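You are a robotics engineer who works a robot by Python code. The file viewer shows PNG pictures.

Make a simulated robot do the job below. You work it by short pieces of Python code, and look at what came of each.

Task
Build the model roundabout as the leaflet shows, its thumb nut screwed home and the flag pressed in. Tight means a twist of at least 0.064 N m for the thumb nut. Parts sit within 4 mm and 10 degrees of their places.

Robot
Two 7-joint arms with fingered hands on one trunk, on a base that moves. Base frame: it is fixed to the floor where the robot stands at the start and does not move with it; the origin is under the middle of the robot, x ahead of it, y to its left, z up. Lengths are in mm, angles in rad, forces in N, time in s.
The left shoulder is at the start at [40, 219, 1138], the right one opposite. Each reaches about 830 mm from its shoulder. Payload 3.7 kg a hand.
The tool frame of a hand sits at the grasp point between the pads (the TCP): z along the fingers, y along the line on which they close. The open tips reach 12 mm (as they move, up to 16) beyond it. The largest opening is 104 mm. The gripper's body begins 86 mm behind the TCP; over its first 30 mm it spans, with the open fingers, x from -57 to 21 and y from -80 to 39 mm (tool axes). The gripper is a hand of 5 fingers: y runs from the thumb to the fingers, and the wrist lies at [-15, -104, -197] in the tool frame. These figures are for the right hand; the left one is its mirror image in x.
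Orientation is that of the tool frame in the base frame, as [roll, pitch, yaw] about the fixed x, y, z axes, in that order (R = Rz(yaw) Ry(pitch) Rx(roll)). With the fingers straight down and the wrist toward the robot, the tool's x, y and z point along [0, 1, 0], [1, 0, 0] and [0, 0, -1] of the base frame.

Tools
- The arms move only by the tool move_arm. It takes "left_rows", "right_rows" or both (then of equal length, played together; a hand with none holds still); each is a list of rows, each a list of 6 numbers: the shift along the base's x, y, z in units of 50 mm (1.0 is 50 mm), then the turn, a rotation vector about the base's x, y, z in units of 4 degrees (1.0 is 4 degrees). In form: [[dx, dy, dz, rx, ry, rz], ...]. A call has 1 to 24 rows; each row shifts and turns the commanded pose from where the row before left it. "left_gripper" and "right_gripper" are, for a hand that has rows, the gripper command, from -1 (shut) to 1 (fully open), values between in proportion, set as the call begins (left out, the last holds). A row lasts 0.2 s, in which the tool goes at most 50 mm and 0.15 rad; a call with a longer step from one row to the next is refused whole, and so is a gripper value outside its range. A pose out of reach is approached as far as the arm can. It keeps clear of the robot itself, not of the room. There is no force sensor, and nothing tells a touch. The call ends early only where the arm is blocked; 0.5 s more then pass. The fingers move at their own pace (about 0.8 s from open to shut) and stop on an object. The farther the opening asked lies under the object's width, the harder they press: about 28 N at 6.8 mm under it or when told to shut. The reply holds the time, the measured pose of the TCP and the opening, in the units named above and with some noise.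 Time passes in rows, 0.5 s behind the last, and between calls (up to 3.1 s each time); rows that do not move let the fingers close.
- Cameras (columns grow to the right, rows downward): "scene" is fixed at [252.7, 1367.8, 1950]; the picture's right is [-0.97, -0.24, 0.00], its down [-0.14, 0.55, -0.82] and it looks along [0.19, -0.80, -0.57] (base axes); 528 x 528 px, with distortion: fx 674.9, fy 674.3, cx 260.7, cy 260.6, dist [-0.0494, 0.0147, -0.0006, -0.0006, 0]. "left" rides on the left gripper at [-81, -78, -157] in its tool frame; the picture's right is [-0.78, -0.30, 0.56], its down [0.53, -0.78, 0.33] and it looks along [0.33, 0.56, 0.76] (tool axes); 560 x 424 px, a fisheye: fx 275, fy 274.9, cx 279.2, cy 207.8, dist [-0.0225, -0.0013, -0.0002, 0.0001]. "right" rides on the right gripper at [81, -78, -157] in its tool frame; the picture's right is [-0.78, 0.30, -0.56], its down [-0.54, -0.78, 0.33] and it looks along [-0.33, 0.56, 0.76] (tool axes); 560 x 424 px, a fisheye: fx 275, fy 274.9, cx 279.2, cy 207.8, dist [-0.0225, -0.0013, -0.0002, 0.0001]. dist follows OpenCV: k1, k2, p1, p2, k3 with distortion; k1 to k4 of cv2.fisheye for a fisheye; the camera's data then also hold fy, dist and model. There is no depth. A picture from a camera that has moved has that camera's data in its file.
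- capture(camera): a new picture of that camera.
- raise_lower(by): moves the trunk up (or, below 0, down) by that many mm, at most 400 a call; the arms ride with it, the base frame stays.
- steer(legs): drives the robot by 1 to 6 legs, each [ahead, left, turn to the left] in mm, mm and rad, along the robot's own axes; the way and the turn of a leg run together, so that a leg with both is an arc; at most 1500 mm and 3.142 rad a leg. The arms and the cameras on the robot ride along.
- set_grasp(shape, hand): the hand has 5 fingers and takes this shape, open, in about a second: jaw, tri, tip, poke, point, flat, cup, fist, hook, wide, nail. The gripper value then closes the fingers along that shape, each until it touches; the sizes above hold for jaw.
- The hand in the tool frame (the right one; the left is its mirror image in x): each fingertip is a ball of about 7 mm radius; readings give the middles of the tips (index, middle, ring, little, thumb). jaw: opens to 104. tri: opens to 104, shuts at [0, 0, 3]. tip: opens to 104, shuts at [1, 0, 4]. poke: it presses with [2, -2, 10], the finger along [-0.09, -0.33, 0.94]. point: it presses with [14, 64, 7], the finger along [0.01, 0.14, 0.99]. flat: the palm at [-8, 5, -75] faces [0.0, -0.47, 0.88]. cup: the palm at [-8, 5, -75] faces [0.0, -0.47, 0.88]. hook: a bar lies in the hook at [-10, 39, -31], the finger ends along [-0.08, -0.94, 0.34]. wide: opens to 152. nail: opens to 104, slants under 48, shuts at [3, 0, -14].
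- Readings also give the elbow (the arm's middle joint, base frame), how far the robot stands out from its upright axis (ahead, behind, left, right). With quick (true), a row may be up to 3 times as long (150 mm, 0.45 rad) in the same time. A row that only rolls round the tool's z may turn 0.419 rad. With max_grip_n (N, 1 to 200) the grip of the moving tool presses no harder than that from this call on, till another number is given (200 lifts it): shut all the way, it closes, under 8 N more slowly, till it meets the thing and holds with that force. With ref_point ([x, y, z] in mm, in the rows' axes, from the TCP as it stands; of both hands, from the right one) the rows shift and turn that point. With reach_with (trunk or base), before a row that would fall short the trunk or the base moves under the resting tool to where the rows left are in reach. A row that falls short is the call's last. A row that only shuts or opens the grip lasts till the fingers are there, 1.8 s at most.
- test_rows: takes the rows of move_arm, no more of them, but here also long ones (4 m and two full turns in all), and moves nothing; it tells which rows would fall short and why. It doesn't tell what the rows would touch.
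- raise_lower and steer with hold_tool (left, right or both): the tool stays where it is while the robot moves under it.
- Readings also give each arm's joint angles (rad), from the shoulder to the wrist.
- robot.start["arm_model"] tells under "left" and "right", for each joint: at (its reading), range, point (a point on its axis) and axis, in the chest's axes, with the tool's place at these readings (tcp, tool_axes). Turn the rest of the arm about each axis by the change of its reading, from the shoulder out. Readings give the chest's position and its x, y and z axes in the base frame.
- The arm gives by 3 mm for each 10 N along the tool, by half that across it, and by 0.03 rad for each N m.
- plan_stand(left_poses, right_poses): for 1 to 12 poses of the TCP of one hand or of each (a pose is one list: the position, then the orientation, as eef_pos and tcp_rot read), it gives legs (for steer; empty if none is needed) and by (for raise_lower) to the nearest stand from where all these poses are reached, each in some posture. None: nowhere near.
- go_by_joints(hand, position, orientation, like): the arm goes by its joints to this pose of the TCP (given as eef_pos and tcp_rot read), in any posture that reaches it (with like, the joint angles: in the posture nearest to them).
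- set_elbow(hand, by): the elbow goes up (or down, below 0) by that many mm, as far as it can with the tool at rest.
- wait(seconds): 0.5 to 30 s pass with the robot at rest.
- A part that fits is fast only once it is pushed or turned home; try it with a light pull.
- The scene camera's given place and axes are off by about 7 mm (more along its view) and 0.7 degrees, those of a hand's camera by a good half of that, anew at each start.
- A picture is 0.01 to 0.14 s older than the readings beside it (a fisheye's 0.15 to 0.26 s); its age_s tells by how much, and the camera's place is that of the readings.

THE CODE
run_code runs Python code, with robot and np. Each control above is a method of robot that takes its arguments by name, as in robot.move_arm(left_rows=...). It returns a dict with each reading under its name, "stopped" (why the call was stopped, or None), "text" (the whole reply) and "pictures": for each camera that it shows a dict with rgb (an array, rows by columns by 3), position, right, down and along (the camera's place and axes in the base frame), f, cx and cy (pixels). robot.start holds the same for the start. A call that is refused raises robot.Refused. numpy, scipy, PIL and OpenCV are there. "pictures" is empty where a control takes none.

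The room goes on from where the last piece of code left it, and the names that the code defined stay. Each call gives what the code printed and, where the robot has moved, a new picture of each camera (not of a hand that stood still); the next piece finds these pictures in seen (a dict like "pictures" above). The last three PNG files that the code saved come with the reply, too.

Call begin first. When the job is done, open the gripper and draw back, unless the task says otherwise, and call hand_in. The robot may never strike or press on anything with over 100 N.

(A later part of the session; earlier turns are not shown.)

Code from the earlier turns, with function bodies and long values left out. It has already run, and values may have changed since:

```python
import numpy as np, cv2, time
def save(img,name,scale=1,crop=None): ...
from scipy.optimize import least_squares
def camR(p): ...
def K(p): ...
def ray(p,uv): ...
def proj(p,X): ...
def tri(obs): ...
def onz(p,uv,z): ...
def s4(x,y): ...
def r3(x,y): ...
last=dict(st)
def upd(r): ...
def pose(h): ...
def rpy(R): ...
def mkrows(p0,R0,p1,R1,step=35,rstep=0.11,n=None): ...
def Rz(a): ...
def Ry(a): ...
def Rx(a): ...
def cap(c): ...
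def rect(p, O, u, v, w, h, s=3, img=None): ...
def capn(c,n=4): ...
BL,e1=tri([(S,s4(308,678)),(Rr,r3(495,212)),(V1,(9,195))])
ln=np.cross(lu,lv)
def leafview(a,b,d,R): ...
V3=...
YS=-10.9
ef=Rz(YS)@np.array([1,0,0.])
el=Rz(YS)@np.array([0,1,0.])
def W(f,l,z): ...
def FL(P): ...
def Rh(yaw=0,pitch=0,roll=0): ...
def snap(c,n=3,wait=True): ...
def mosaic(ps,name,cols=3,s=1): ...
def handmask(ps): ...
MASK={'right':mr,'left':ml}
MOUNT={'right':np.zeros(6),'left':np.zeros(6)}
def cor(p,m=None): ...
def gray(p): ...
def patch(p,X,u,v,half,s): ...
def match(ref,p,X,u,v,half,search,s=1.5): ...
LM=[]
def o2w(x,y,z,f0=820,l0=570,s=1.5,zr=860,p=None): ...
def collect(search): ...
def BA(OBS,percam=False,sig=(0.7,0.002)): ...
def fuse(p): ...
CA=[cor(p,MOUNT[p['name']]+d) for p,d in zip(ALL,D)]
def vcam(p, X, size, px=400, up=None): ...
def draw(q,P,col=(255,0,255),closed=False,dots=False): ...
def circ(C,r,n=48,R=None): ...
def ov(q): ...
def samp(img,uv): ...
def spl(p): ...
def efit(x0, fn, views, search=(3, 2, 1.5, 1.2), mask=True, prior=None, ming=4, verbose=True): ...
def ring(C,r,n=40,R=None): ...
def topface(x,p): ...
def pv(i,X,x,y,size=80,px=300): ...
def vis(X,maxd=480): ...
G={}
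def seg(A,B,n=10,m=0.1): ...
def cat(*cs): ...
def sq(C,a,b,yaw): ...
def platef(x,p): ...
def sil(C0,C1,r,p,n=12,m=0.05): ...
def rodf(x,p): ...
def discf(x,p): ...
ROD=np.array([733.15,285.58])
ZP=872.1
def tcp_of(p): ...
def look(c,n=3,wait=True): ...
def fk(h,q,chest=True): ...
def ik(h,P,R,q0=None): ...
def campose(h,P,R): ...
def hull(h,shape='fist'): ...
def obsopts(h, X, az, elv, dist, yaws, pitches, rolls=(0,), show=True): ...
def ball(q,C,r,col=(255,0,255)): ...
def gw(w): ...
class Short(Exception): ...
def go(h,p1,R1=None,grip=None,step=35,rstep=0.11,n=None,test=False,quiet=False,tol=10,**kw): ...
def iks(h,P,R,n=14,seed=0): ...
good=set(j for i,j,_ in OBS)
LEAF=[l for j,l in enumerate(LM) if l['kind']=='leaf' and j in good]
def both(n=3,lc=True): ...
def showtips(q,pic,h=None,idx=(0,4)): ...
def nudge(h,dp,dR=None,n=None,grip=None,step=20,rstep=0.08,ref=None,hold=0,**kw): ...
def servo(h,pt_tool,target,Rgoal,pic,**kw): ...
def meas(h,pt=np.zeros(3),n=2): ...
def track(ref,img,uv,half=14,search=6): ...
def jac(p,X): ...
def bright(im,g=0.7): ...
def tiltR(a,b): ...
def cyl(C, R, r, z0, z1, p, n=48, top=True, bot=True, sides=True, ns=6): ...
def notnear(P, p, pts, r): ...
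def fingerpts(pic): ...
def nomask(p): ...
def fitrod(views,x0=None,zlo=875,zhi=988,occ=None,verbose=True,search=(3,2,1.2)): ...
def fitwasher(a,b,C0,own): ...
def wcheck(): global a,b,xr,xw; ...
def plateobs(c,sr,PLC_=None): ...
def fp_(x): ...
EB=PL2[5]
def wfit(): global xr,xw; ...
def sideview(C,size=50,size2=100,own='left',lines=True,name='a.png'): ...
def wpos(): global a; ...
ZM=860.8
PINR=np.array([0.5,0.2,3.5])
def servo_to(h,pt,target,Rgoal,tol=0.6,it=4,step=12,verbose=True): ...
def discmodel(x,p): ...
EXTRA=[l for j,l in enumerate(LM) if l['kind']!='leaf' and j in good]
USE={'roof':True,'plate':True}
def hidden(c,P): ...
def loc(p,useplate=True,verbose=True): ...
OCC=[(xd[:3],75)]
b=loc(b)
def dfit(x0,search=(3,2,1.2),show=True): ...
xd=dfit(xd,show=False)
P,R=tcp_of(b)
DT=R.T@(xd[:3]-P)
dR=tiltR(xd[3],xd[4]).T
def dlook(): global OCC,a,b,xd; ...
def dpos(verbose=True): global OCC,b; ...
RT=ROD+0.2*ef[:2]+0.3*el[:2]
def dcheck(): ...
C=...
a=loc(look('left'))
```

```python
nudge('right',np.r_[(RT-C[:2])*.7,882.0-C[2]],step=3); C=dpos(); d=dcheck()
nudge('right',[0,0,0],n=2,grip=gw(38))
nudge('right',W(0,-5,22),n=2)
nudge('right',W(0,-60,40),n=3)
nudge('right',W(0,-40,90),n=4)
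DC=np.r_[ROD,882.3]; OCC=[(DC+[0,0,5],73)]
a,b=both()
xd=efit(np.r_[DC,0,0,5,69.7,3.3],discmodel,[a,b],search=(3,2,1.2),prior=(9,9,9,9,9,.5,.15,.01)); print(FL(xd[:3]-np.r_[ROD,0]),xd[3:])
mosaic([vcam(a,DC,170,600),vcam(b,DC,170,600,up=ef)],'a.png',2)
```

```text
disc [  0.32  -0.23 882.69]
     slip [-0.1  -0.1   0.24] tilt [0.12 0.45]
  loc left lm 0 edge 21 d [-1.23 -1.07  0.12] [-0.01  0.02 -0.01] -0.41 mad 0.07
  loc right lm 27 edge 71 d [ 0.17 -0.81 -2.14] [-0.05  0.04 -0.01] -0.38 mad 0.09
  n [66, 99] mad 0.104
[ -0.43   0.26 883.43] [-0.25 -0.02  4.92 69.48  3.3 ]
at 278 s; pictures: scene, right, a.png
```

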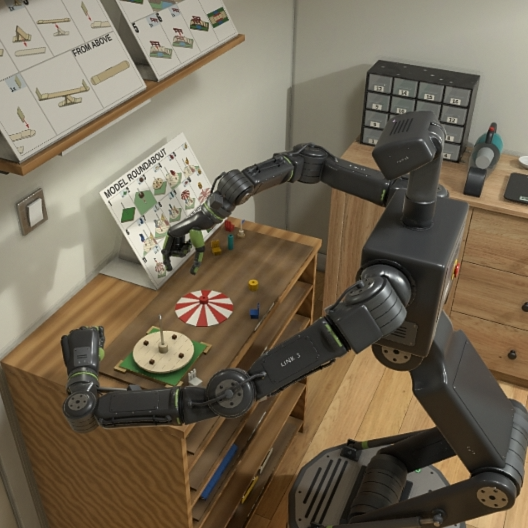

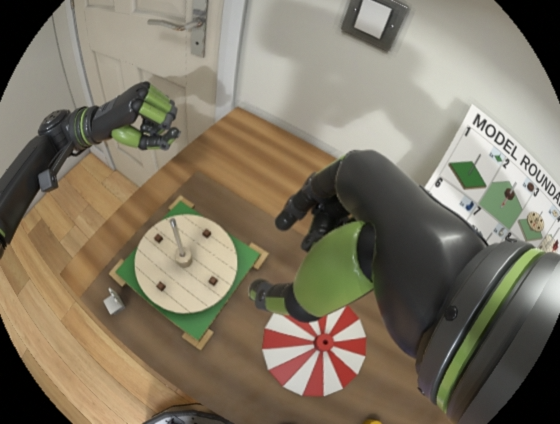

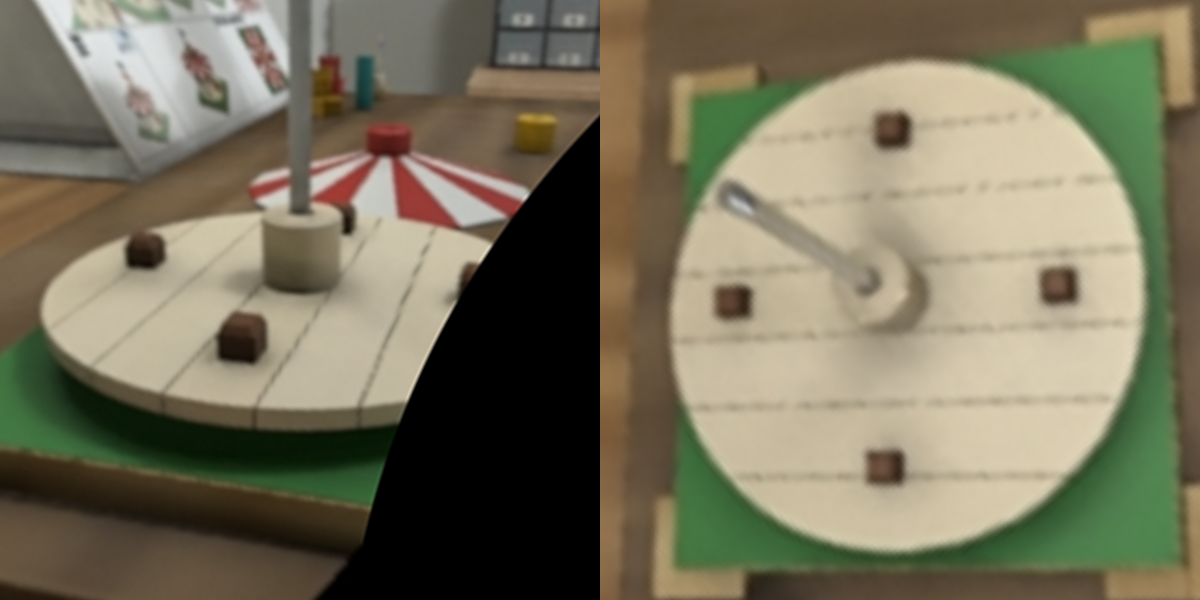

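```python
SW=W(562,466,873); SB=W(541,186,873)
go('left',W(740,570,1020),Rh(-45,-50,0))
o=obsopts('left',SW,100,32,180,(-60,-70,-80),(-35,-45,-55),(0,-15))
ims=[]
for X,idx in ((SW,(17,18,19,20)),(SB,(11,12,13,14))):
    for i in idx: ims.append(bright(vcam(CA[i],X,70,300)['rgb']))
ims+= [bright(vcam(b,SW,70,300)['rgb']),bright(vcam(CA[0],SB,70,300)['rgb']),bright(vcam(CA[6],SB,70,300)['rgb']),bright(vcam(CA[5],SB,70,300)['rgb'])]
mosaic(ims,'a.png',4)
```

```text
left at [ 740.   570.6 1021.4] err [0.2 0.6 1.4] rot err [-0.2  0.4  0.2] w 0.0
(-60, -35, 0) tcp [684. 525. 885.] px [462. 168.] free 93 zmin 865.0 dxy 107.0 jm 0.67 elbow [317. 619. 970.]
(-60, -35, -15) tcp [651. 495. 872.] px [410. 210.] free 102 zmin 839.0 dxy 68.0 jm 0.51 elbow [329. 614. 972.]
(-60, -45, 0) tcp [690. 514. 913.] px [487. 209.] free 70 zmin 885.0 dxy 107.0 jm 0.62 elbow [323. 603. 953.]
(-60, -45, -15) tcp [658. 483. 902.] px [431. 252.] free 116 zmin 863.0 dxy 70.0 jm 0.47 elbow [334. 601. 958.]
(-60, -55, 0) tcp [693. 508. 943.] px [511. 250.] free 46 zmin 907.0 dxy 107.0 jm 0.57 elbow [330. 586. 939.]
(-60, -55, -15) tcp [663. 475. 934.] px [451. 293.] free 93 zmin 889.0 dxy 68.0 jm 0.43 elbow [339. 586. 945.]
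(-70, -35, 0) tcp [666. 500. 885.] px [427. 186.] free 127 zmin 865.0 dxy 81.0 jm 0.55 elbow [328. 618. 977.]
(-70, -35, -15) tcp [628. 477. 872.] px [373. 224.] free 61 zmin 839.0 dxy 42.0 jm 0.41 elbow [338. 616. 982.]
(-70, -45, 0) tcp [670. 489. 913.] px [452. 228.] free 103 zmin 885.0 dxy 81.0 jm 0.5 elbow [332. 604. 961.]
(-70, -45, -15) tcp [633. 463. 902.] px [393. 266.] free 85 zmin 863.0 dxy 44.0 jm 0.36 elbow [341. 604. 968.]
(-70, -55, 0) tcp [672. 482. 943.] px [475. 270.] free 77 zmin 907.0 dxy 82.0 jm 0.46 elbow [338. 589. 948.]
(-70, -55, -15) tcp [636. 455. 934.] px [412. 309.] free 110 zmin 889.0 dxy 43.0 jm 0.32 elbow [345. 590. 954.]
(-80, -35, 0) tcp [644. 479. 885.] px [393. 207.] free 86 zmin 865.0 dxy 55.0 jm 0.45 elbow [336. 619. 985.]
(-80, -45, 0) tcp [646. 467. 913.] px [417. 249.] free 102 zmin 885.0 dxy 55.0 jm 0.4 elbow [339. 607. 970.]
(-80, -45, -15) tcp [605. 449. 902.] px [355. 283.] free 57 zmin 863.0 dxy 19.0 jm 0.27 elbow [346. 608. 978.]
(-80, -55, 0) tcp [647. 460. 943.] px [440. 291.] free 103 zmin 907.0 dxy 56.0 jm 0.35 elbow [344. 592. 956.]
(-80, -55, -15) tcp [607. 440. 934.] px [374. 326.] free 94 zmin 889.0 dxy 19.0 jm 0.23 elbow [348. 595. 963.]
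at 280 s; pictures: scene, left, a.png
```

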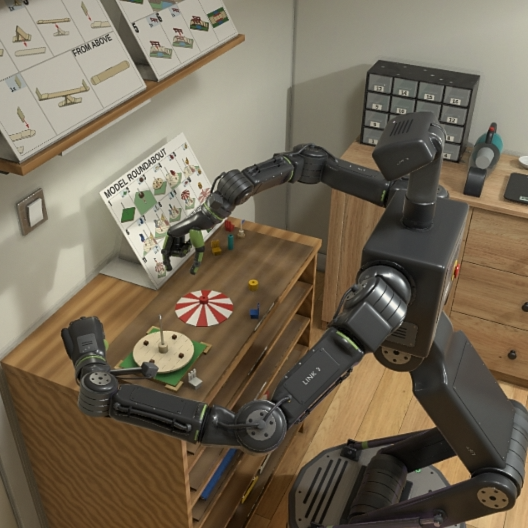

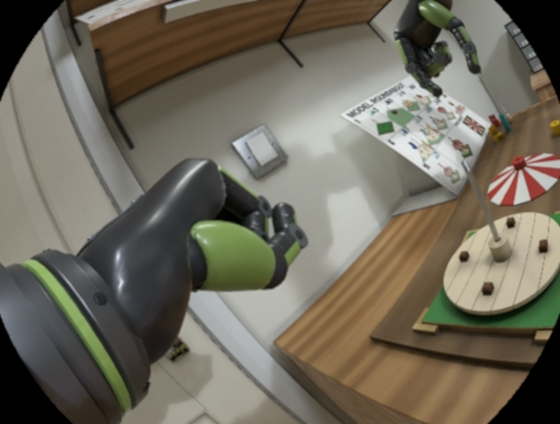

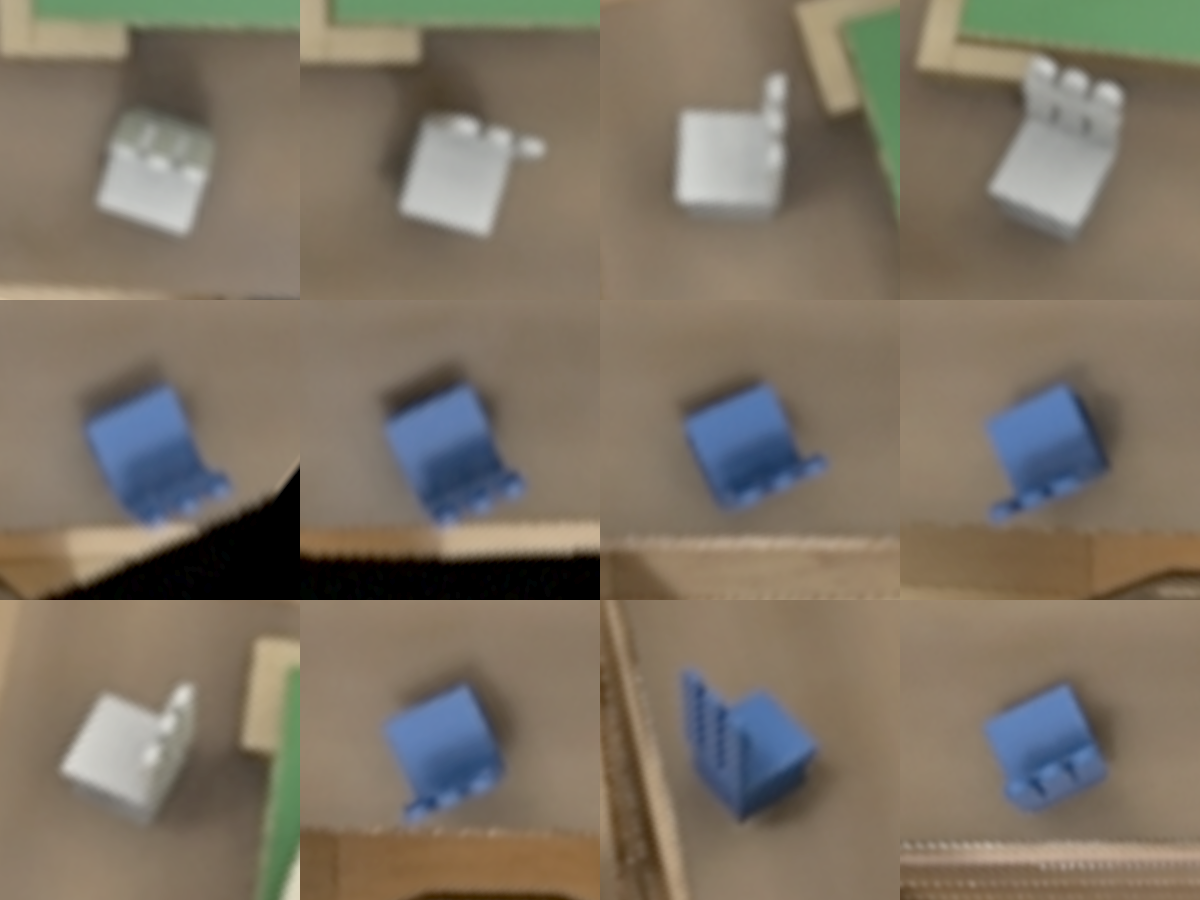

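```python
import copy
def withbase(f,l,head=0,dz=0):
    last['chest position']=list(W(f,l,1140+dz)); last['chest axes']=(Rz(YS+head).T).tolist()
keep=(copy.deepcopy(last['chest position']),copy.deepcopy(last['chest axes']))
print(FL(keep[0]))
def yawrange(h,X,yaws,roll=0):
    out={}
    for seq in (sorted([y for y in yaws if y>=0]),sorted([y for y in yaws if y<0],reverse=True)):
        q=np.array([1.5,0.5,-1.3,1.6,1.0,-1.3,1.0])
        for y in seq:
            q2,e,mg=ik(h,X,Rh(y,0,roll),q); out[y]=mg if e<1 else None
            if e<1: q=q2
    return ' '.join('%d:%s'%(y,'X' if out[y] is None else '%.2f'%out[y]) for y in sorted(out))
ys=list(range(-105,106,15))
for base in ((165,150),(170,260),(170,400),(170,550)):
    withbase(*base); print('base',base)
    for h in('right','left'): print('  ',h,yawrange(h,np.r_[ROD,930],ys))
last['chest position'],last['chest axes']=keep
```

```text
[ 161.45  159.51 1140.8 ]
base (165, 150)
   right -105:X -90:X -75:X -60:X -45:X -30:X -15:X 0:X 15:X 30:X 45:X 60:0.05 75:X 90:X 105:X
   left -105:0.45 -90:0.57 -75:0.70 -60:0.86 -45:0.76 -30:0.65 -15:0.57 0:0.52 15:0.50 30:0.51 45:0.42 60:0.36 75:0.32 90:0.29 105:0.26
base (170, 260)
   right -105:X -90:X -75:X -60:X -45:X -30:X -15:0.14 0:0.23 15:0.32 30:0.39 45:0.43 60:0.45 75:0.43 90:0.38 105:0.29
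   left -105:0.56 -90:0.68 -75:0.82 -60:0.76 -45:0.65 -30:0.56 -15:0.51 0:0.48 15:0.50 30:0.47 45:0.41 60:0.37 75:0.34 90:0.32 105:0.20
base (170, 400)
   right -105:0.07 -90:0.13 -75:0.20 -60:0.27 -45:0.36 -30:0.46 -15:0.50 0:0.57 15:0.71 30:0.72 45:0.77 60:0.85 75:0.83 90:0.77 105:0.67
   left -105:0.65 -90:0.78 -75:0.90 -60:0.81 -45:0.72 -30:0.66 -15:0.64 0:0.58 15:0.52 30:0.47 45:0.42 60:0.36 75:0.30 90:0.23 105:0.16
base (170, 550)
   right -105:0.19 -90:0.32 -75:0.35 -60:0.38 -45:0.42 -30:0.46 -15:0.52 0:0.50 15:0.51 30:0.56 45:0.64 60:0.75 75:0.85 90:0.71 105:0.58
   left -105:0.38 -90:0.46 -75:0.51 -60:0.53 -45:0.52 -30:0.47 -15:0.41 0:0.32 15:0.22 30:0.12 45:X 60:X 75:X 90:X 105:X
at 280 s; pictures: none, as the robot has not moved
```

```python
go('left',W(660,570,1060),Rh(-20,-25,0))
go('right',W(700,150,1030),Rh(10,-10,10))
upd(robot.set_grasp(shape='fist',hand='right'))
SR=W(785,-155,875); SY=W(765,-25,875); FG=W(743,-133,885)
CS=[]
for f,l,z,y,p_,ro in [(790,-110,985,-10,-10,0),(800,-190,975,-30,-15,0),(780,-260,975,10,-20,0),(800,-130,985,35,-45,0),(780,-170,990,-45,-45,0)]:
    Rr_=Rh(y,p_,ro); H=W(f,l,z)+hull('right')@Rr_.T; print('clear leaflet',((H-BL)@ln).min().round(),'zmin',H[:,2].min().round())
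    try: go('right',W(f,l,z),Rr_)
    except Short: continue
    CS.append(loc(look('right')))
ims=[]
for p in CS: ims+= [bright(vcam(p,(SR+FG)/2+[0,0,5],110,400)['rgb'])]
for p in CS[:1]+CS[3:4]+CS[1:2]: ims+= [bright(vcam(p,SY+W(-10,-15,5),110,400)['rgb'])]
mosaic(ims,'a.png',4)
```

```text
left at [ 659.   566.6 1060.2] err [-1.6 -3.1  0.2] rot err [ 0.1 -0.3 -0.2] w 0.0
right at [ 698.1  147.9 1031.1] err [-2.2 -1.7  1.1] rot err [ 0.4  0.1 -0. ] w 41.5
clear leaflet 79.0 zmin 988.0
right at [ 789.8 -106.8  984. ] err [ 0.5  3.2 -1. ] rot err [ 0.1  0.3 -0.1] w 0.4
  loc right lm 30 edge 0 d [ 0.29  0.95 -0.51] [-0.01 -0.    0.03] -0.36 mad 0.05
clear leaflet 64.0 zmin 973.0
right at [ 801.7 -194.1  978.6] err [ 0.9 -4.4  3.6] rot err [-0.3 -0.5  0.1] w 0.4
  loc right lm 3 edge 0 d [-0.22  1.   -0.74] [0.   0.02 0.02] -0.36 mad 0.08
clear leaflet 85.0 zmin 968.0
right at [ 777.6 -259.2  972.5] err [-2.2  1.2 -2.5] rot err [ 0.1  0.5 -0.2] w 0.4
  loc right lm 23 edge 0 d [-0.44  1.73  0.25] [0.09 0.   0.05] -0.36 mad 0.06
clear leaflet 73.0 zmin 957.0
right at [ 803.6 -128.7  985.4] err [3.8 0.6 0.4] rot err [ 0.2 -0.3 -0.3] w 0.4
  loc right lm 45 edge 0 d [-1.17  0.58  0.07] [0.08 0.01 0.04] -0.36 mad 0.04
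clear leaflet 107.0 zmin 962.0
right at [ 778.  -171.5  990.4] err [-2.3 -1.1  0.4] rot err [-0.1  0.1  0.3] w 0.4
  loc right lm 10 edge 0 d [-0.68  1.32 -0.2 ] [-0.02  0.    0.01] -0.36 mad 0.07
at 299 s; pictures: scene, right, left, a.png
```

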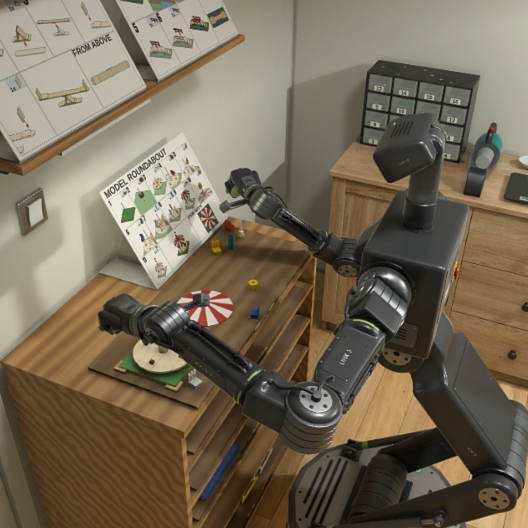

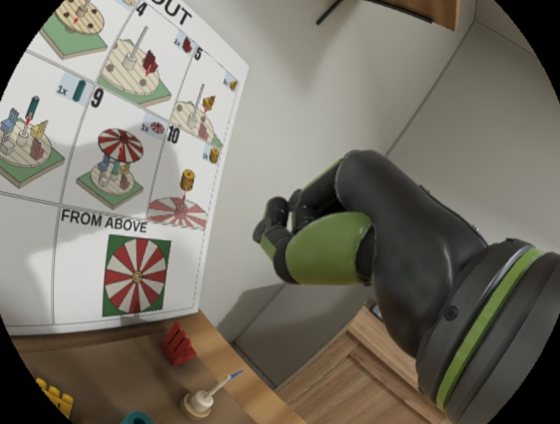

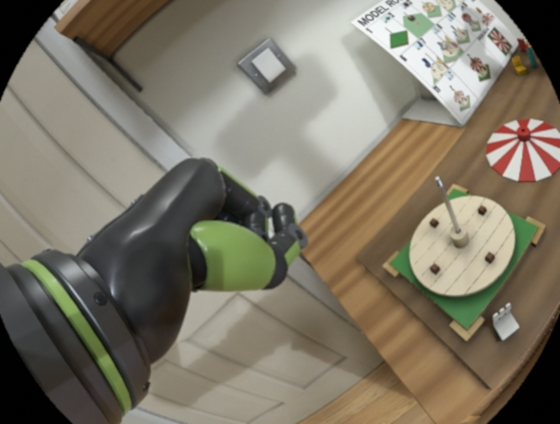

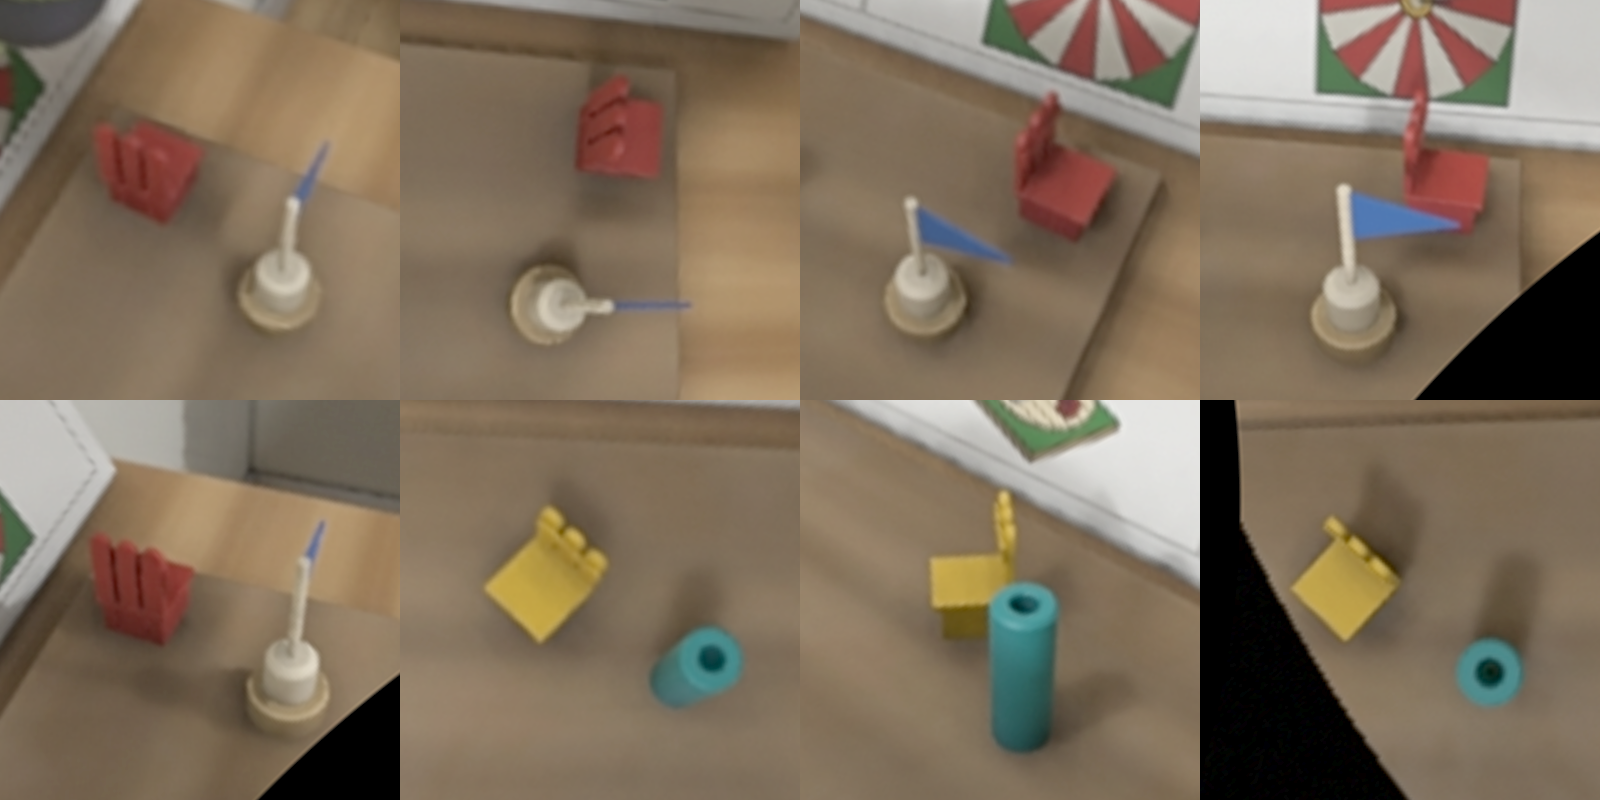

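```python
X0=(SR+FG)/2+[0,0,5]
def pk(i,x,y,X=X0): return (vcam(CS[i],X,110,400),(x,y))
print('flag top',*[FL(v) if k==0 else v for k,v in enumerate(tri([pk(0,292,203),pk(1,207,306),pk(2,111,203),pk(3,143,190),pk(4,304,162)]))])
print('pennant tip',*[FL(v) if k==0 else v for k,v in enumerate(tri([pk(0,329,141),pk(1,292,305),pk(2,215,263),pk(3,268,226),pk(4,325,120)]))])
print('pan front near',*[FL(v) if k==0 else v for k,v in enumerate(tri([pk(0,201,150),pk(1,261,176),pk(2,287,222),pk(3,283,208)]))])
print('pan front far',*[FL(v) if k==0 else v for k,v in enumerate(tri([pk(1,262,102),pk(2,315,170),pk(3,287,155)]))])
print('back top far',*[FL(v) if k==0 else v for k,v in enumerate(tri([pk(0,103,127),pk(1,223,78),pk(2,252,95),pk(3,219,90),pk(4,100,137)]))])
print('back bottom near',*[FL(v) if k==0 else v for k,v in enumerate(tri([pk(0,165,223),pk(4,164,243),pk(2,220,218)]))])
SD=dict(b=9.0,w=10.5,pf=11.5,h0=12.5,h1=15,t=3,xb=-11,h2=37)
def box(x0,x1,y0,y1,z0,z1): return np.array([x0,y0,z0],float),np.array([x1,y1,z1],float)
def seatboxes(d): return [box(d['xb'],d['b'],-d['wb'] if 'wb' in d else -d['w'],d['wb'] if 'wb' in d else d['w'],0,d['h0']),box(d['xb'],d['pf'],-d['w'],d['w'],d['h0'],d['h1']),box(d['xb'],d['xb']+d['t'],-d['w'],d['w'],d['h1'],d['h2'])]
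def drawbox(q,C,R,bx,col=(0,255,255)):
    lo,hi=bx
    for ax in range(3):
        o=[k for k in range(3) if k!=ax]
        for u in (lo,hi):
            for v in (lo,hi):
                A=lo.copy(); A[o[0]]=u[o[0]]; A[o[1]]=v[o[1]]; B=A.copy(); B[ax]=hi[ax]
                draw(q,[C+R@A,C+R@B],col)
def SRot(phi,ta=0,tb=0): return tiltR(ta,tb)@Rz(YS+phi)
ims=[]
for p in CS: ims.append(bright(vcam(p,W(790,-150,878),55,400)['rgb']))
for p in (CS[0],CS[3],CS[1]): ims.append(bright(vcam(p,W(763,-24,878),55,400)['rgb']))
mosaic(ims,'a.png',4)
```

```text
flag top [ 735.4  -134.55  916.45] [0.49 0.54 0.03 1.88 1.7 ]
pennant tip [ 735.49 -161.59  907.51] [0.87 2.92 1.86 6.37 1.67]
pan front near [ 773.65 -166.95  874.03] [2.71 2.34 1.61 1.51]
pan front far [ 795.1 -167.6  874.6] [1.13 2.66 1.53]
back top far [ 794.19 -146.1   898.46] [1.34 3.48 1.33 2.67 3.66]
back bottom near [ 775.82 -145.71  860.61] [1.41 0.31 1.66]
at 299 s; pictures: a.png
```

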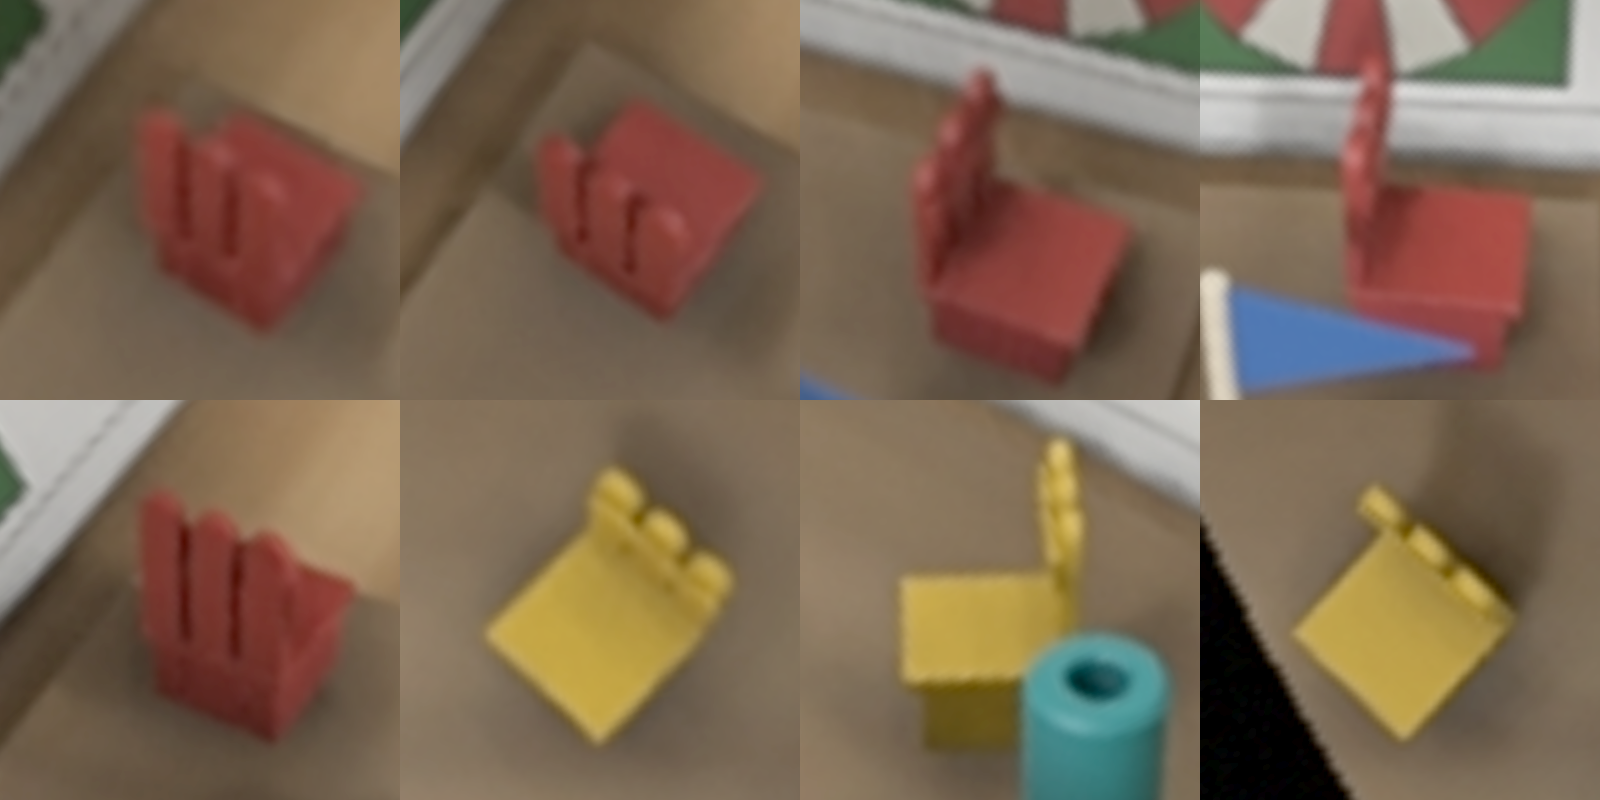

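```python
def sboxes(d):
    b,wb,w,pf,h0,h1,xb,t,h2=d
    return [box(-b,b,-wb,wb,0,h0),box(xb,pf,-w,w,h0,h1),box(xb,xb+t,-w,w,h1,h2)]
def rayhit(O,P,bx,tmax,grow=0.):
    lo,hi=bx; D=P-O; D=np.where(abs(D)<1e-9,1e-9,D); t1=(lo-grow-O)/D; t2=(hi+grow-O)/D
    tn=np.minimum(t1,t2).max(1); tf=np.maximum(t1,t2).min(1); return (tn<tf)&(tn<tmax)
def seatedges(C,R,d,p,crease=True,sel=True):
    bs=sboxes(d); O=R.T@(p['position']-C); Ps=[];Ts=[];Ss=[]
    for bi,(lo,hi) in enumerate(bs):
        for ax in range(3):
            o=[k for k in range(3) if k!=ax]
            for su in (0,1):
                for sv in (0,1):
                    A=lo.copy(); A[o[0]]=(lo,hi)[su][o[0]]; A[o[1]]=(lo,hi)[sv][o[1]]; B=A.copy(); B[ax]=hi[ax]
                    L_=[[19,19,11],[22,21,2],[3,21,24]][bi][ax]
                    if L_<5 or (bi==2 and ax==1) or (bi==0 and ax<2 and sv==1): continue
                    P,T=seg(A,B,int(L_/2),0.15)
                    if sel:
                        n0=np.zeros(3); n0[o[0]]=2*su-1; n1=np.zeros(3); n1[o[1]]=2*sv-1
                        v=(O-A)/np.linalg.norm(O-A); f0,f1=n0@v,n1@v
                        if (f0>0)!=(f1>0):
                            w=np.cross(T[0],v); w/=np.linalg.norm(w)+1e-9; w*=np.sign(w@(n0+n1)); s=np.ones(len(P),bool)
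                            for k,bx in enumerate(bs):
                                for off in (0.15,1.0): s&=~rayhit(O,P+off*w,bx,9)
                            if abs(T[0]@v)>0.9: s[:]=False
                        elif crease and bi==1 and sv==1 and f0>0.25 and f1>0.25:
                            s=np.ones(len(P),bool)
                            for k,bx in enumerate(bs): s&=~rayhit(O,P+0.1*(n0+n1),bx,0.9999,0.0)
                            s[:]=False
                        else: s=np.zeros(len(P),bool)
                    else: s=np.ones(len(P),bool)
                    Ps.append(P);Ts.append(T);Ss.append(s)
    return C+np.concatenate(Ps)@R.T,np.concatenate(Ts)@R.T,np.concatenate(Ss)
SDIM=np.array([9.5,9.5,10.7,12.4,11.5,13.7,-9.6,3,38])
def showseat(p,C,R,size=55,px=400,up=None,d=None,dots=False):
    d=SDIM if d is None else d
    q=vcam(p,C+R@[0,0,17],size,px,up=up); q['rgb']=bright(q['rgb'])
    if dots:
        P,T,s=seatedges(C,R,d,p); draw(q,P[s],(0,255,255),dots=True)
    else:
        for bx in sboxes(d): drawbox(q,C,R,bx)
    return q
def jointf(x,p):
    d=np.r_[x[6:14],38]; o=[]
    for k in (0,1):
        C=W(x[3*k],x[3*k+1],ZM); P,T,s=seatedges(C,SRot(x[3*k+2]),d,p)
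        if (k,p['id']) in SKIP: s=s&False
        if k==1: s=s&notnear(P,p,[G['sleeve'][:3]-[0,0,z] for z in range(0,45,5)],9.5)
        if k==0: s=s&notnear(P,p,[W(735.4,l,909) for l in range(-160,-130,4)],7)
        o.append((P,T,s))
    return cat(*o)
for i,p in enumerate(CS): p['id']=i
VV=CS+[dict(CA[7],id=7),dict(CA[8],id=8),dict(V3,id=9,name='right')][:2]
SKIP=set()
x0=np.r_[784.6,-155.2,-91, 760.5,-24,137, SDIM[:8]]
xs=efit(x0,jointf,VV,search=(3,2,1.2,1.0),prior=[5,5,10,5,5,10]+[1]*8); print(xs)
d=np.r_[xs[6:14],38]
ims=[ov(showseat(p,W(xs[0],xs[1],ZM),SRot(xs[2]),d=d)) for p in CS]+[ov(showseat(p,W(xs[3],xs[4],ZM),SRot(xs[5]),d=d)) for p in (CS[0],CS[3],CS[1])]
mosaic(ims,'a.png',4)
```

```text
n [76, 60, 99, 86, 41, 90, 116] mad 0.189
[ 784.76 -154.9   -92.21  760.72  -24.48  137.      9.78    9.34   10.86   12.19   11.85   14.22  -10.62    2.79]
at 299 s; pictures: a.png
```

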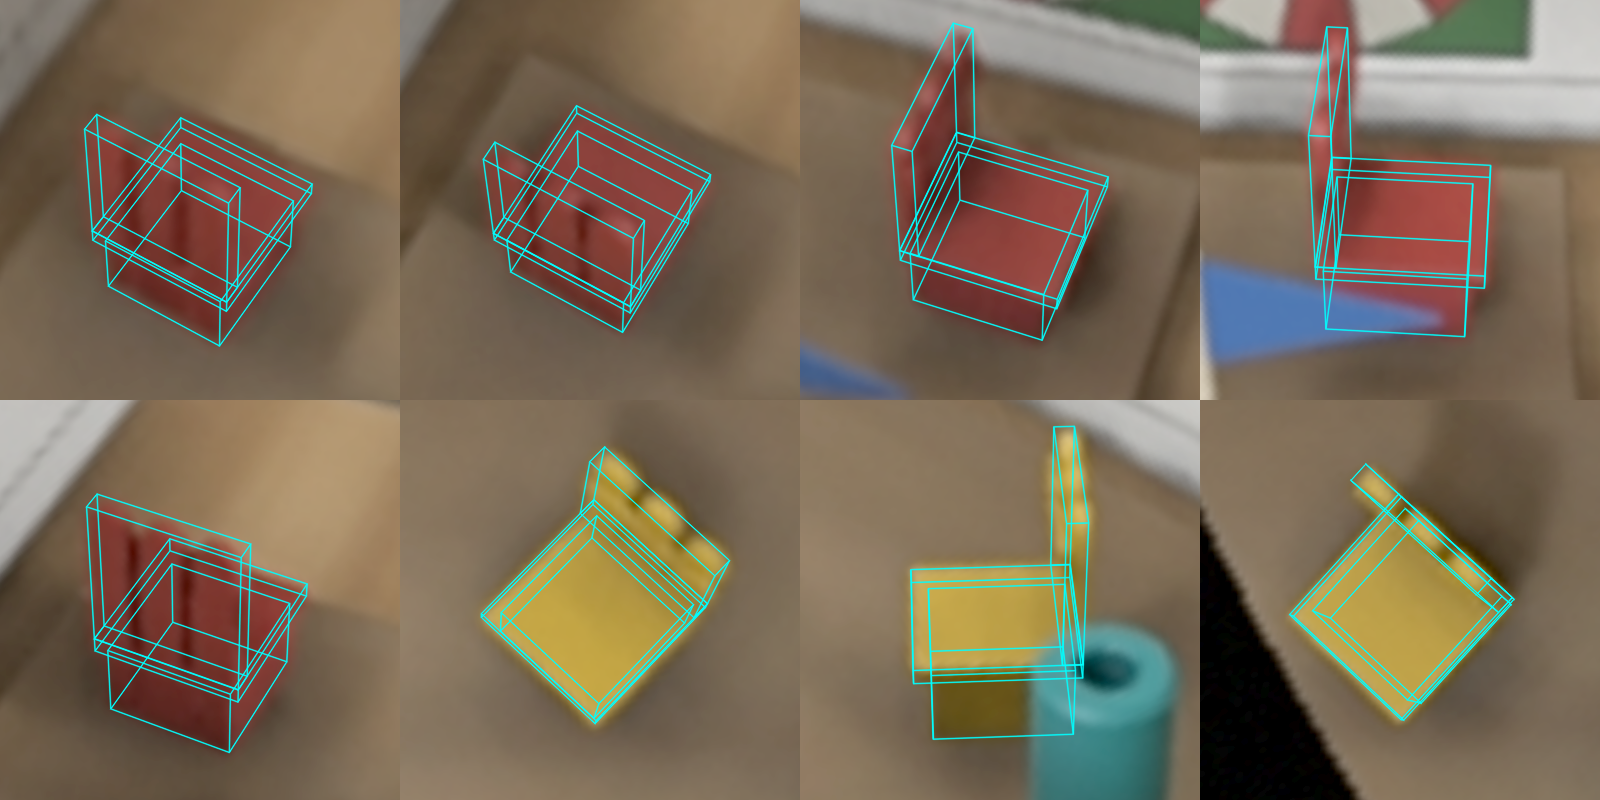

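```python
SDIM=np.r_[xs[6:14],38]; SDIM[6]=-10.3
SEAT={'red':(W(xs[0],xs[1],ZM),xs[2]),'yellow':(W(xs[3],xs[4],ZM),xs[5])}
go('right',W(720,-120,1050),Rh(-45,-10,0))
upd(robot.set_grasp(shape='tri',hand='right'))
Xt=W(700,-20,1060)
go('right',Xt,Rh(-92,0,0),grip=gw(16))
print(last['right_joint angles'],FL(last['right_elbow']),last['right_fingertips'],last['right_grip_width'])
o=obsopts('left',Xt+[0,0,25],105,-3,330,(-45,-55),(-55,),(0,))
```

```text
right at [ 720.1 -117.9 1048.9] err [ 0.5  2.1 -1.1] rot err [-0.3  0.3 -0. ] w 0.4
right hand would fall short: row 5, 6, 7, 8 (row 5: the arm would meet the robot's body; short by 11.0 mm and 0.105 rad; another posture of the arm reaches the last pose; with reach_with the robot looks for a place from which the rows are in reach)
right fingertips at the last pose, as now bent (base frame): [[677.0, -210.0, 1057.0], [660.0, -207.0, 1057.0], [659.0, -139.0, 1117.0], [648.0, -136.0, 1123.0], [696.0, -97.0, 1059.0]]
Traceback (most recent call last):
  File "code64", line 7, in <module>
    go('right',Xt,Rh(-92,0,0),grip=gw(16))
    ~~^^^^^^^^^^^^^^^^^^^^^^^^^^^^^^^^^^^^
  File "code29", line 11, in go
    if 'every row is in reach' not in rr['text']: print(rr['text']); raise Short('not in reach')
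                                                                     ^^^^^^^^^^^^^^^^^^^^^^^^^^^
Short: not in reach
at 302 s; pictures: scene, right
```

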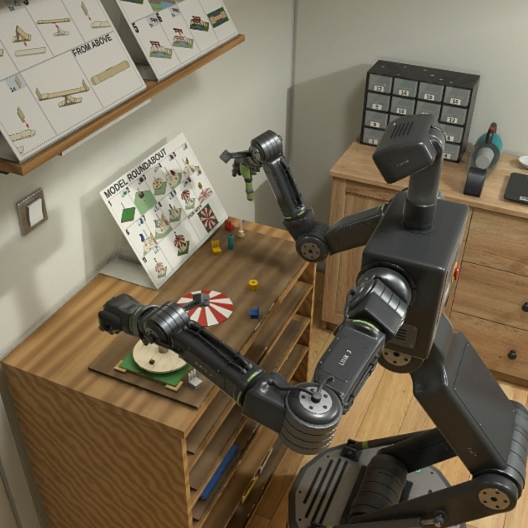

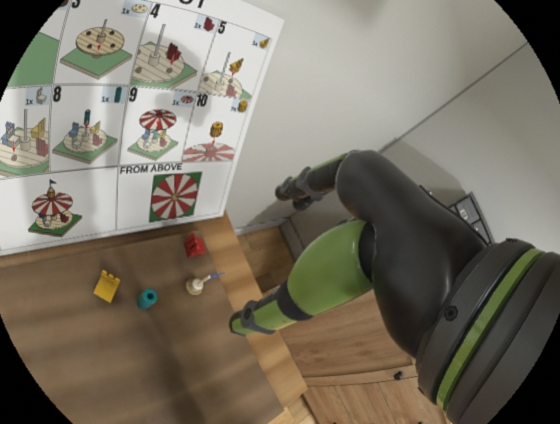

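```python
print(last['right_joint angles'],FL(last['right_elbow']))
r=upd(robot.set_elbow(hand='right',by=150)); print(last['right_joint angles'],FL(last['right_elbow']),FL(pose('right')[0]))
go('right',Xt,Rh(-92,0,0),test=True)
go('right',W(785,-146,1000),Rh(-92,0,0),test=True)
print(ik('right',W(785,-146,893),Rh(-92,0,0)))
```

```text
[0.949, -0.035, -0.052, 1.759, -0.639, -2.012, 0.368] [471.27 -47.44 967.6 ]
[0.977, -0.34, 0.237, 1.759, -0.967, -1.77, 0.126] [458.85  38.77 987.2 ] [ 720.53 -118.08 1049.2 ]
right hand would fall short: row 5, 6, 7, 8 (row 5: the arm would meet the robot's body; short by 11.0 mm and 0.105 rad; another posture of the arm reaches the last pose; with reach_with the robot looks for a place from which the rows are in reach)
right fingertips at the last pose, as now bent (base frame): [[677.0, -211.0, 1057.0], [660.0, -209.0, 1056.0], [659.0, -141.0, 1116.0], [648.0, -137.0, 1122.0], [695.0, -96.0, 1058.0]]
every row is in reach
right fingertips at the last pose, as now bent (base frame): [[737.0, -351.0, 997.0], [720.0, -349.0, 996.0], [719.0, -281.0, 1056.0], [708.0, -277.0, 1062.0], [755.0, -236.0, 998.0]]
(array([ 1.12, -0.18,  0.37,  0.82, -1.08, -1.75,  1.3 ]), np.float64(0.013781354530485677), np.float64(0.22558450294797025))
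at 303 s; pictures: scene, right
```

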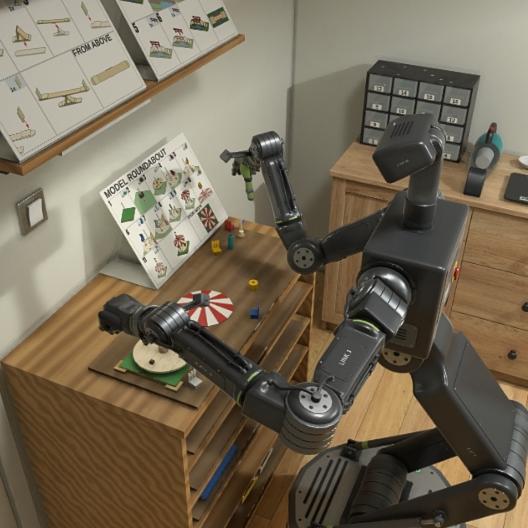

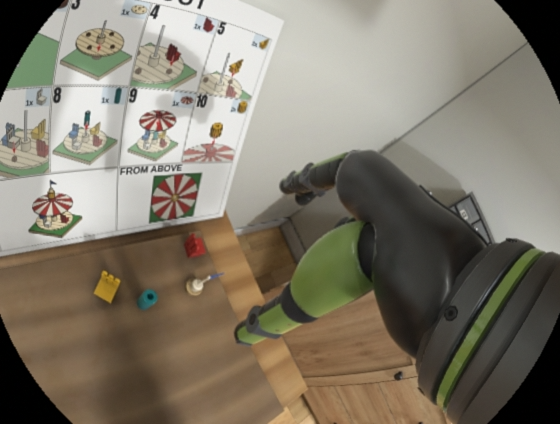

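```python
def ikout(h,P,R,q0=(1.7,0.6,-1.5,1.6,1.2,-1.2,1.0)):
    q,e,mg=ik(h,P,R,np.array(q0,float)); return q,e,mg
for P,R in ((W(700,-150,1120),Rh(-30,-10,0)),(W(785,-146,1000),Rh(-92,0,0)),(W(785,-146,893),Rh(-92,0,0)),(Xt,Rh(-92,0,0))):
    q,e,mg=ikout('right',P,R); print(q,e.round(1),mg.round(2),FL(fk('right',q)[2][3]))
def rejoint(h,P,R,q0=(1.7,0.6,-1.5,1.6,1.2,-1.2,1.0)):
    q,e,mg=ikout(h,P,R,q0); assert e<1
    upd(robot.go_by_joints(hand=h,position=list(map(float,P)),orientation=list(map(float,rpy(R))),like=list(map(float,q))))
    print(h,'q',last[h+'_joint angles'],'elbow',FL(last[h+'_elbow']),'tcp',FL(pose(h)[0]))
go('right',W(700,-150,1120),Rh(-30,-15,0))
rejoint('right',W(700,-150,1120),Rh(-30,-15,0))
```

```text
[ 2.12  0.95 -1.77  1.82  1.14 -1.56  1.34] 0.0 0.45 [ 375.91 -304.34 1241.24]
[ 1.85  0.32 -2.05  0.81  1.44 -1.76  1.98] 0.0 0.24 [ 498.32 -141.79 1213.29]
[ 1.62  0.35 -1.93  0.82  1.28 -1.67  2.08] 0.0 0.33 [ 505.93 -147.58 1146.71]
[ 2.17  0.19 -2.23  1.22  1.87 -1.82  2.35] 0.0 0.19 [ 467.43 -101.99 1305.56]
right at [ 698.1 -152.8 1117.9] err [-2.4 -2.3 -2.1] rot err [0.3 0.  0.1] w 103.6
right q [2.079, 0.965, -1.719, 1.899, 1.03, -1.593, 1.381] elbow [ 376.89 -312.47 1231.4 ] tcp [ 700.17 -150.41 1120.7 ]
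at 310 s; pictures: scene, right
```

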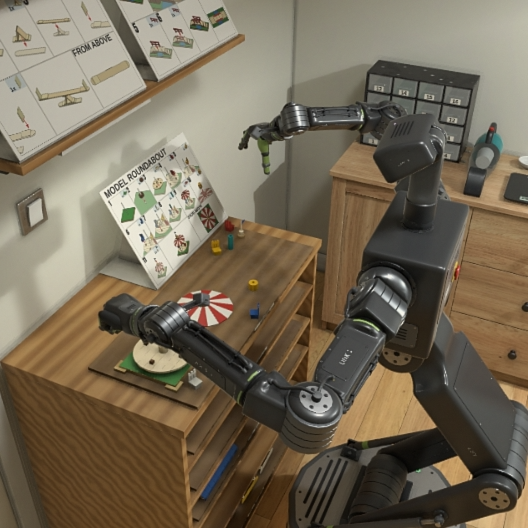

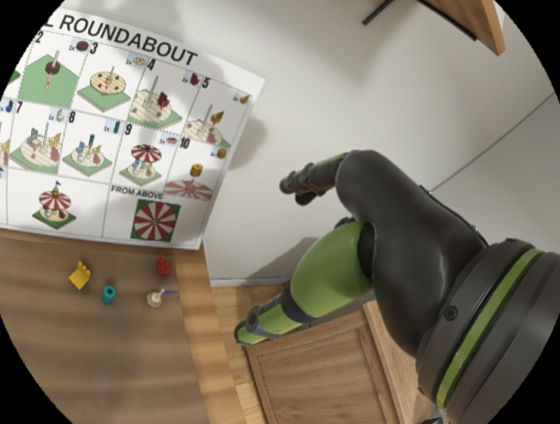

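```python
def seatgrasp(name,hg=29.5):
    C,phi=SEAT[name]; return C+SRot(phi)@[-8.6,0,hg],phi
Xg,phi=seatgrasp('red'); Rg=Rh(phi,0,0)
go('right',W(760,-146,1050),Rh(-70,0,0),grip=gw(16))
go('right',Xg+[0,0,75],Rg); print(last['right_joint angles'],FL(last['right_elbow']),last['right_fingertips'],last['right_grip_width'])
o=obsopts('left',Xg,110,12,360,(-35,-45,-55),(-45,-55),(0,))
```

```text
right at [ 761.2 -145.8 1049.5] err [ 1.2 -0.  -0.5] rot err [0.  0.  0.1] w 16.4
right at [ 783.1 -146.6  965.5] err [-2.   0.1  0.2] rot err [-0.4 -0.1 -0.1] w 16.4
[1.695, 0.387, -1.772, 0.88, 1.182, -1.838, 2.033] [ 504.86 -161.55 1169.7 ] [[8.0, 15.2, 3.3], [-9.2, 15.1, 4.7], [-24.7, -6.9, -55.1], [-37.1, -8.2, -61.3], [-0.5, -16.3, 2.6]] 16.4
(-45, -45, 0) tcp [840. 126. 910.] px [463. 106.] free 74 zmin 882.0 dxy 243.0 jm 0.66 elbow [454. 446. 962.]
(-45, -55, 0) tcp [845. 121. 940.] px [489. 146.] free 63 zmin 904.0 dxy 243.0 jm 0.76 elbow [ 478.  473. 1021.]
(-55, -45, 0) tcp [827.  96. 910.] px [424. 129.] free 117 zmin 882.0 dxy 212.0 jm 0.56 elbow [459. 418. 961.]
(-55, -55, 0) tcp [832.  90. 940.] px [451. 170.] free 105 zmin 904.0 dxy 212.0 jm 0.47 elbow [447. 392. 941.]
at 314 s; pictures: scene, right
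```

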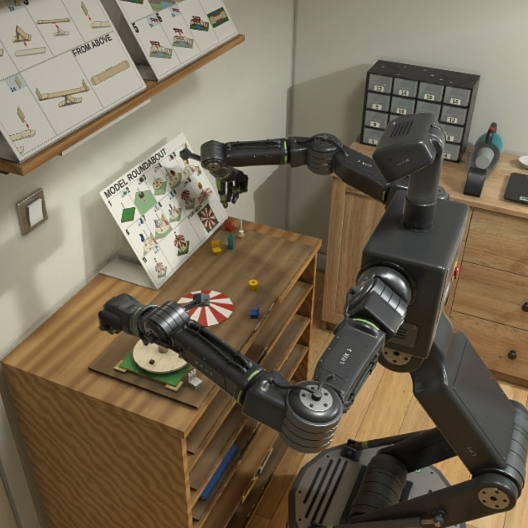

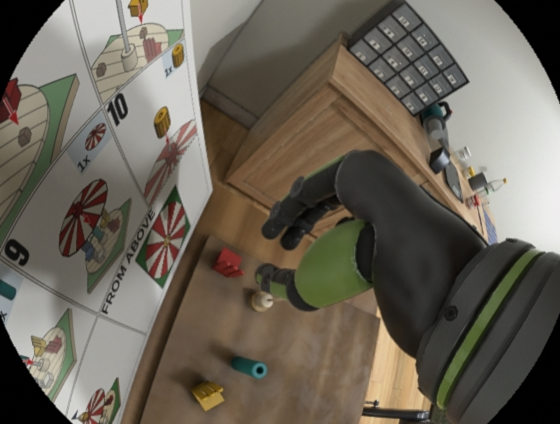

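```python
o=obsopts('left',Xg,116,19,380,(-45,),(-40,),(0,))
go('left',W(700,480,1080),Rh(-30,-25,0))
go('left',W(740,200,1060),Rh(-42,-32,0)); print(FL(last['left_elbow']))
go('left',o[0][3],o[0][4]); print(FL(last['left_elbow']))
a,b=both(); P,R=tcp_of(b)
q=vcam(a,P+R@[-20,0,0],200,800); q['rgb']=bright(q['rgb']); showtips(q,b,idx=range(5))
# where the flag top will be, relative to the hand, at the grasp
Pg=Xg-Rg@PINR; ft=Rg.T@(W(735.4,-134.5,916.5)-Pg); print('flag top in tool',ft)
draw(q,[P+R@ft,P+R@(ft+[0,0,40])],(0,255,255)); draw(q,[P+R@ft,P+R@(ft+[0,27,9])],(0,255,255))
save(ov(q),'a.png')
```

```text
(-45, -40, 0) tcp [799. 122. 945.] px [443. 131.] free 103 zmin 920.0 dxy 232.0 jm 0.7 elbow [445. 460. 955.]
left at [ 699.5  481.6 1079.4] err [-0.2  1.6 -0.6] rot err [ 0.5  0.4 -0.2] w 0.0
left at [ 741.2  202.5 1057.5] err [ 1.6  2.2 -2.5] rot err [-0.5 -0.1  0. ] w 0.0
[ 443.05  533.3  1012.4 ]
left at [797.6 119.  944.9] err [-2.3 -2.3  0.4] rot err [ 0.2  0.2 -0.1] w 0.0
[444.87 461.96 960.4 ]
  loc left lm 27 edge 0 d [ 0.28 -0.68  0.03] [0.01 0.01 0.05] -0.36 mad 0.08
  loc right lm 0 edge 0 d [0. 0. 0.] [0. 0. 0.] -0.36 mad None
flag top in tool [-49.61  -9.68 -22.7 ]
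at 320 s; pictures: scene, left, a.png
```

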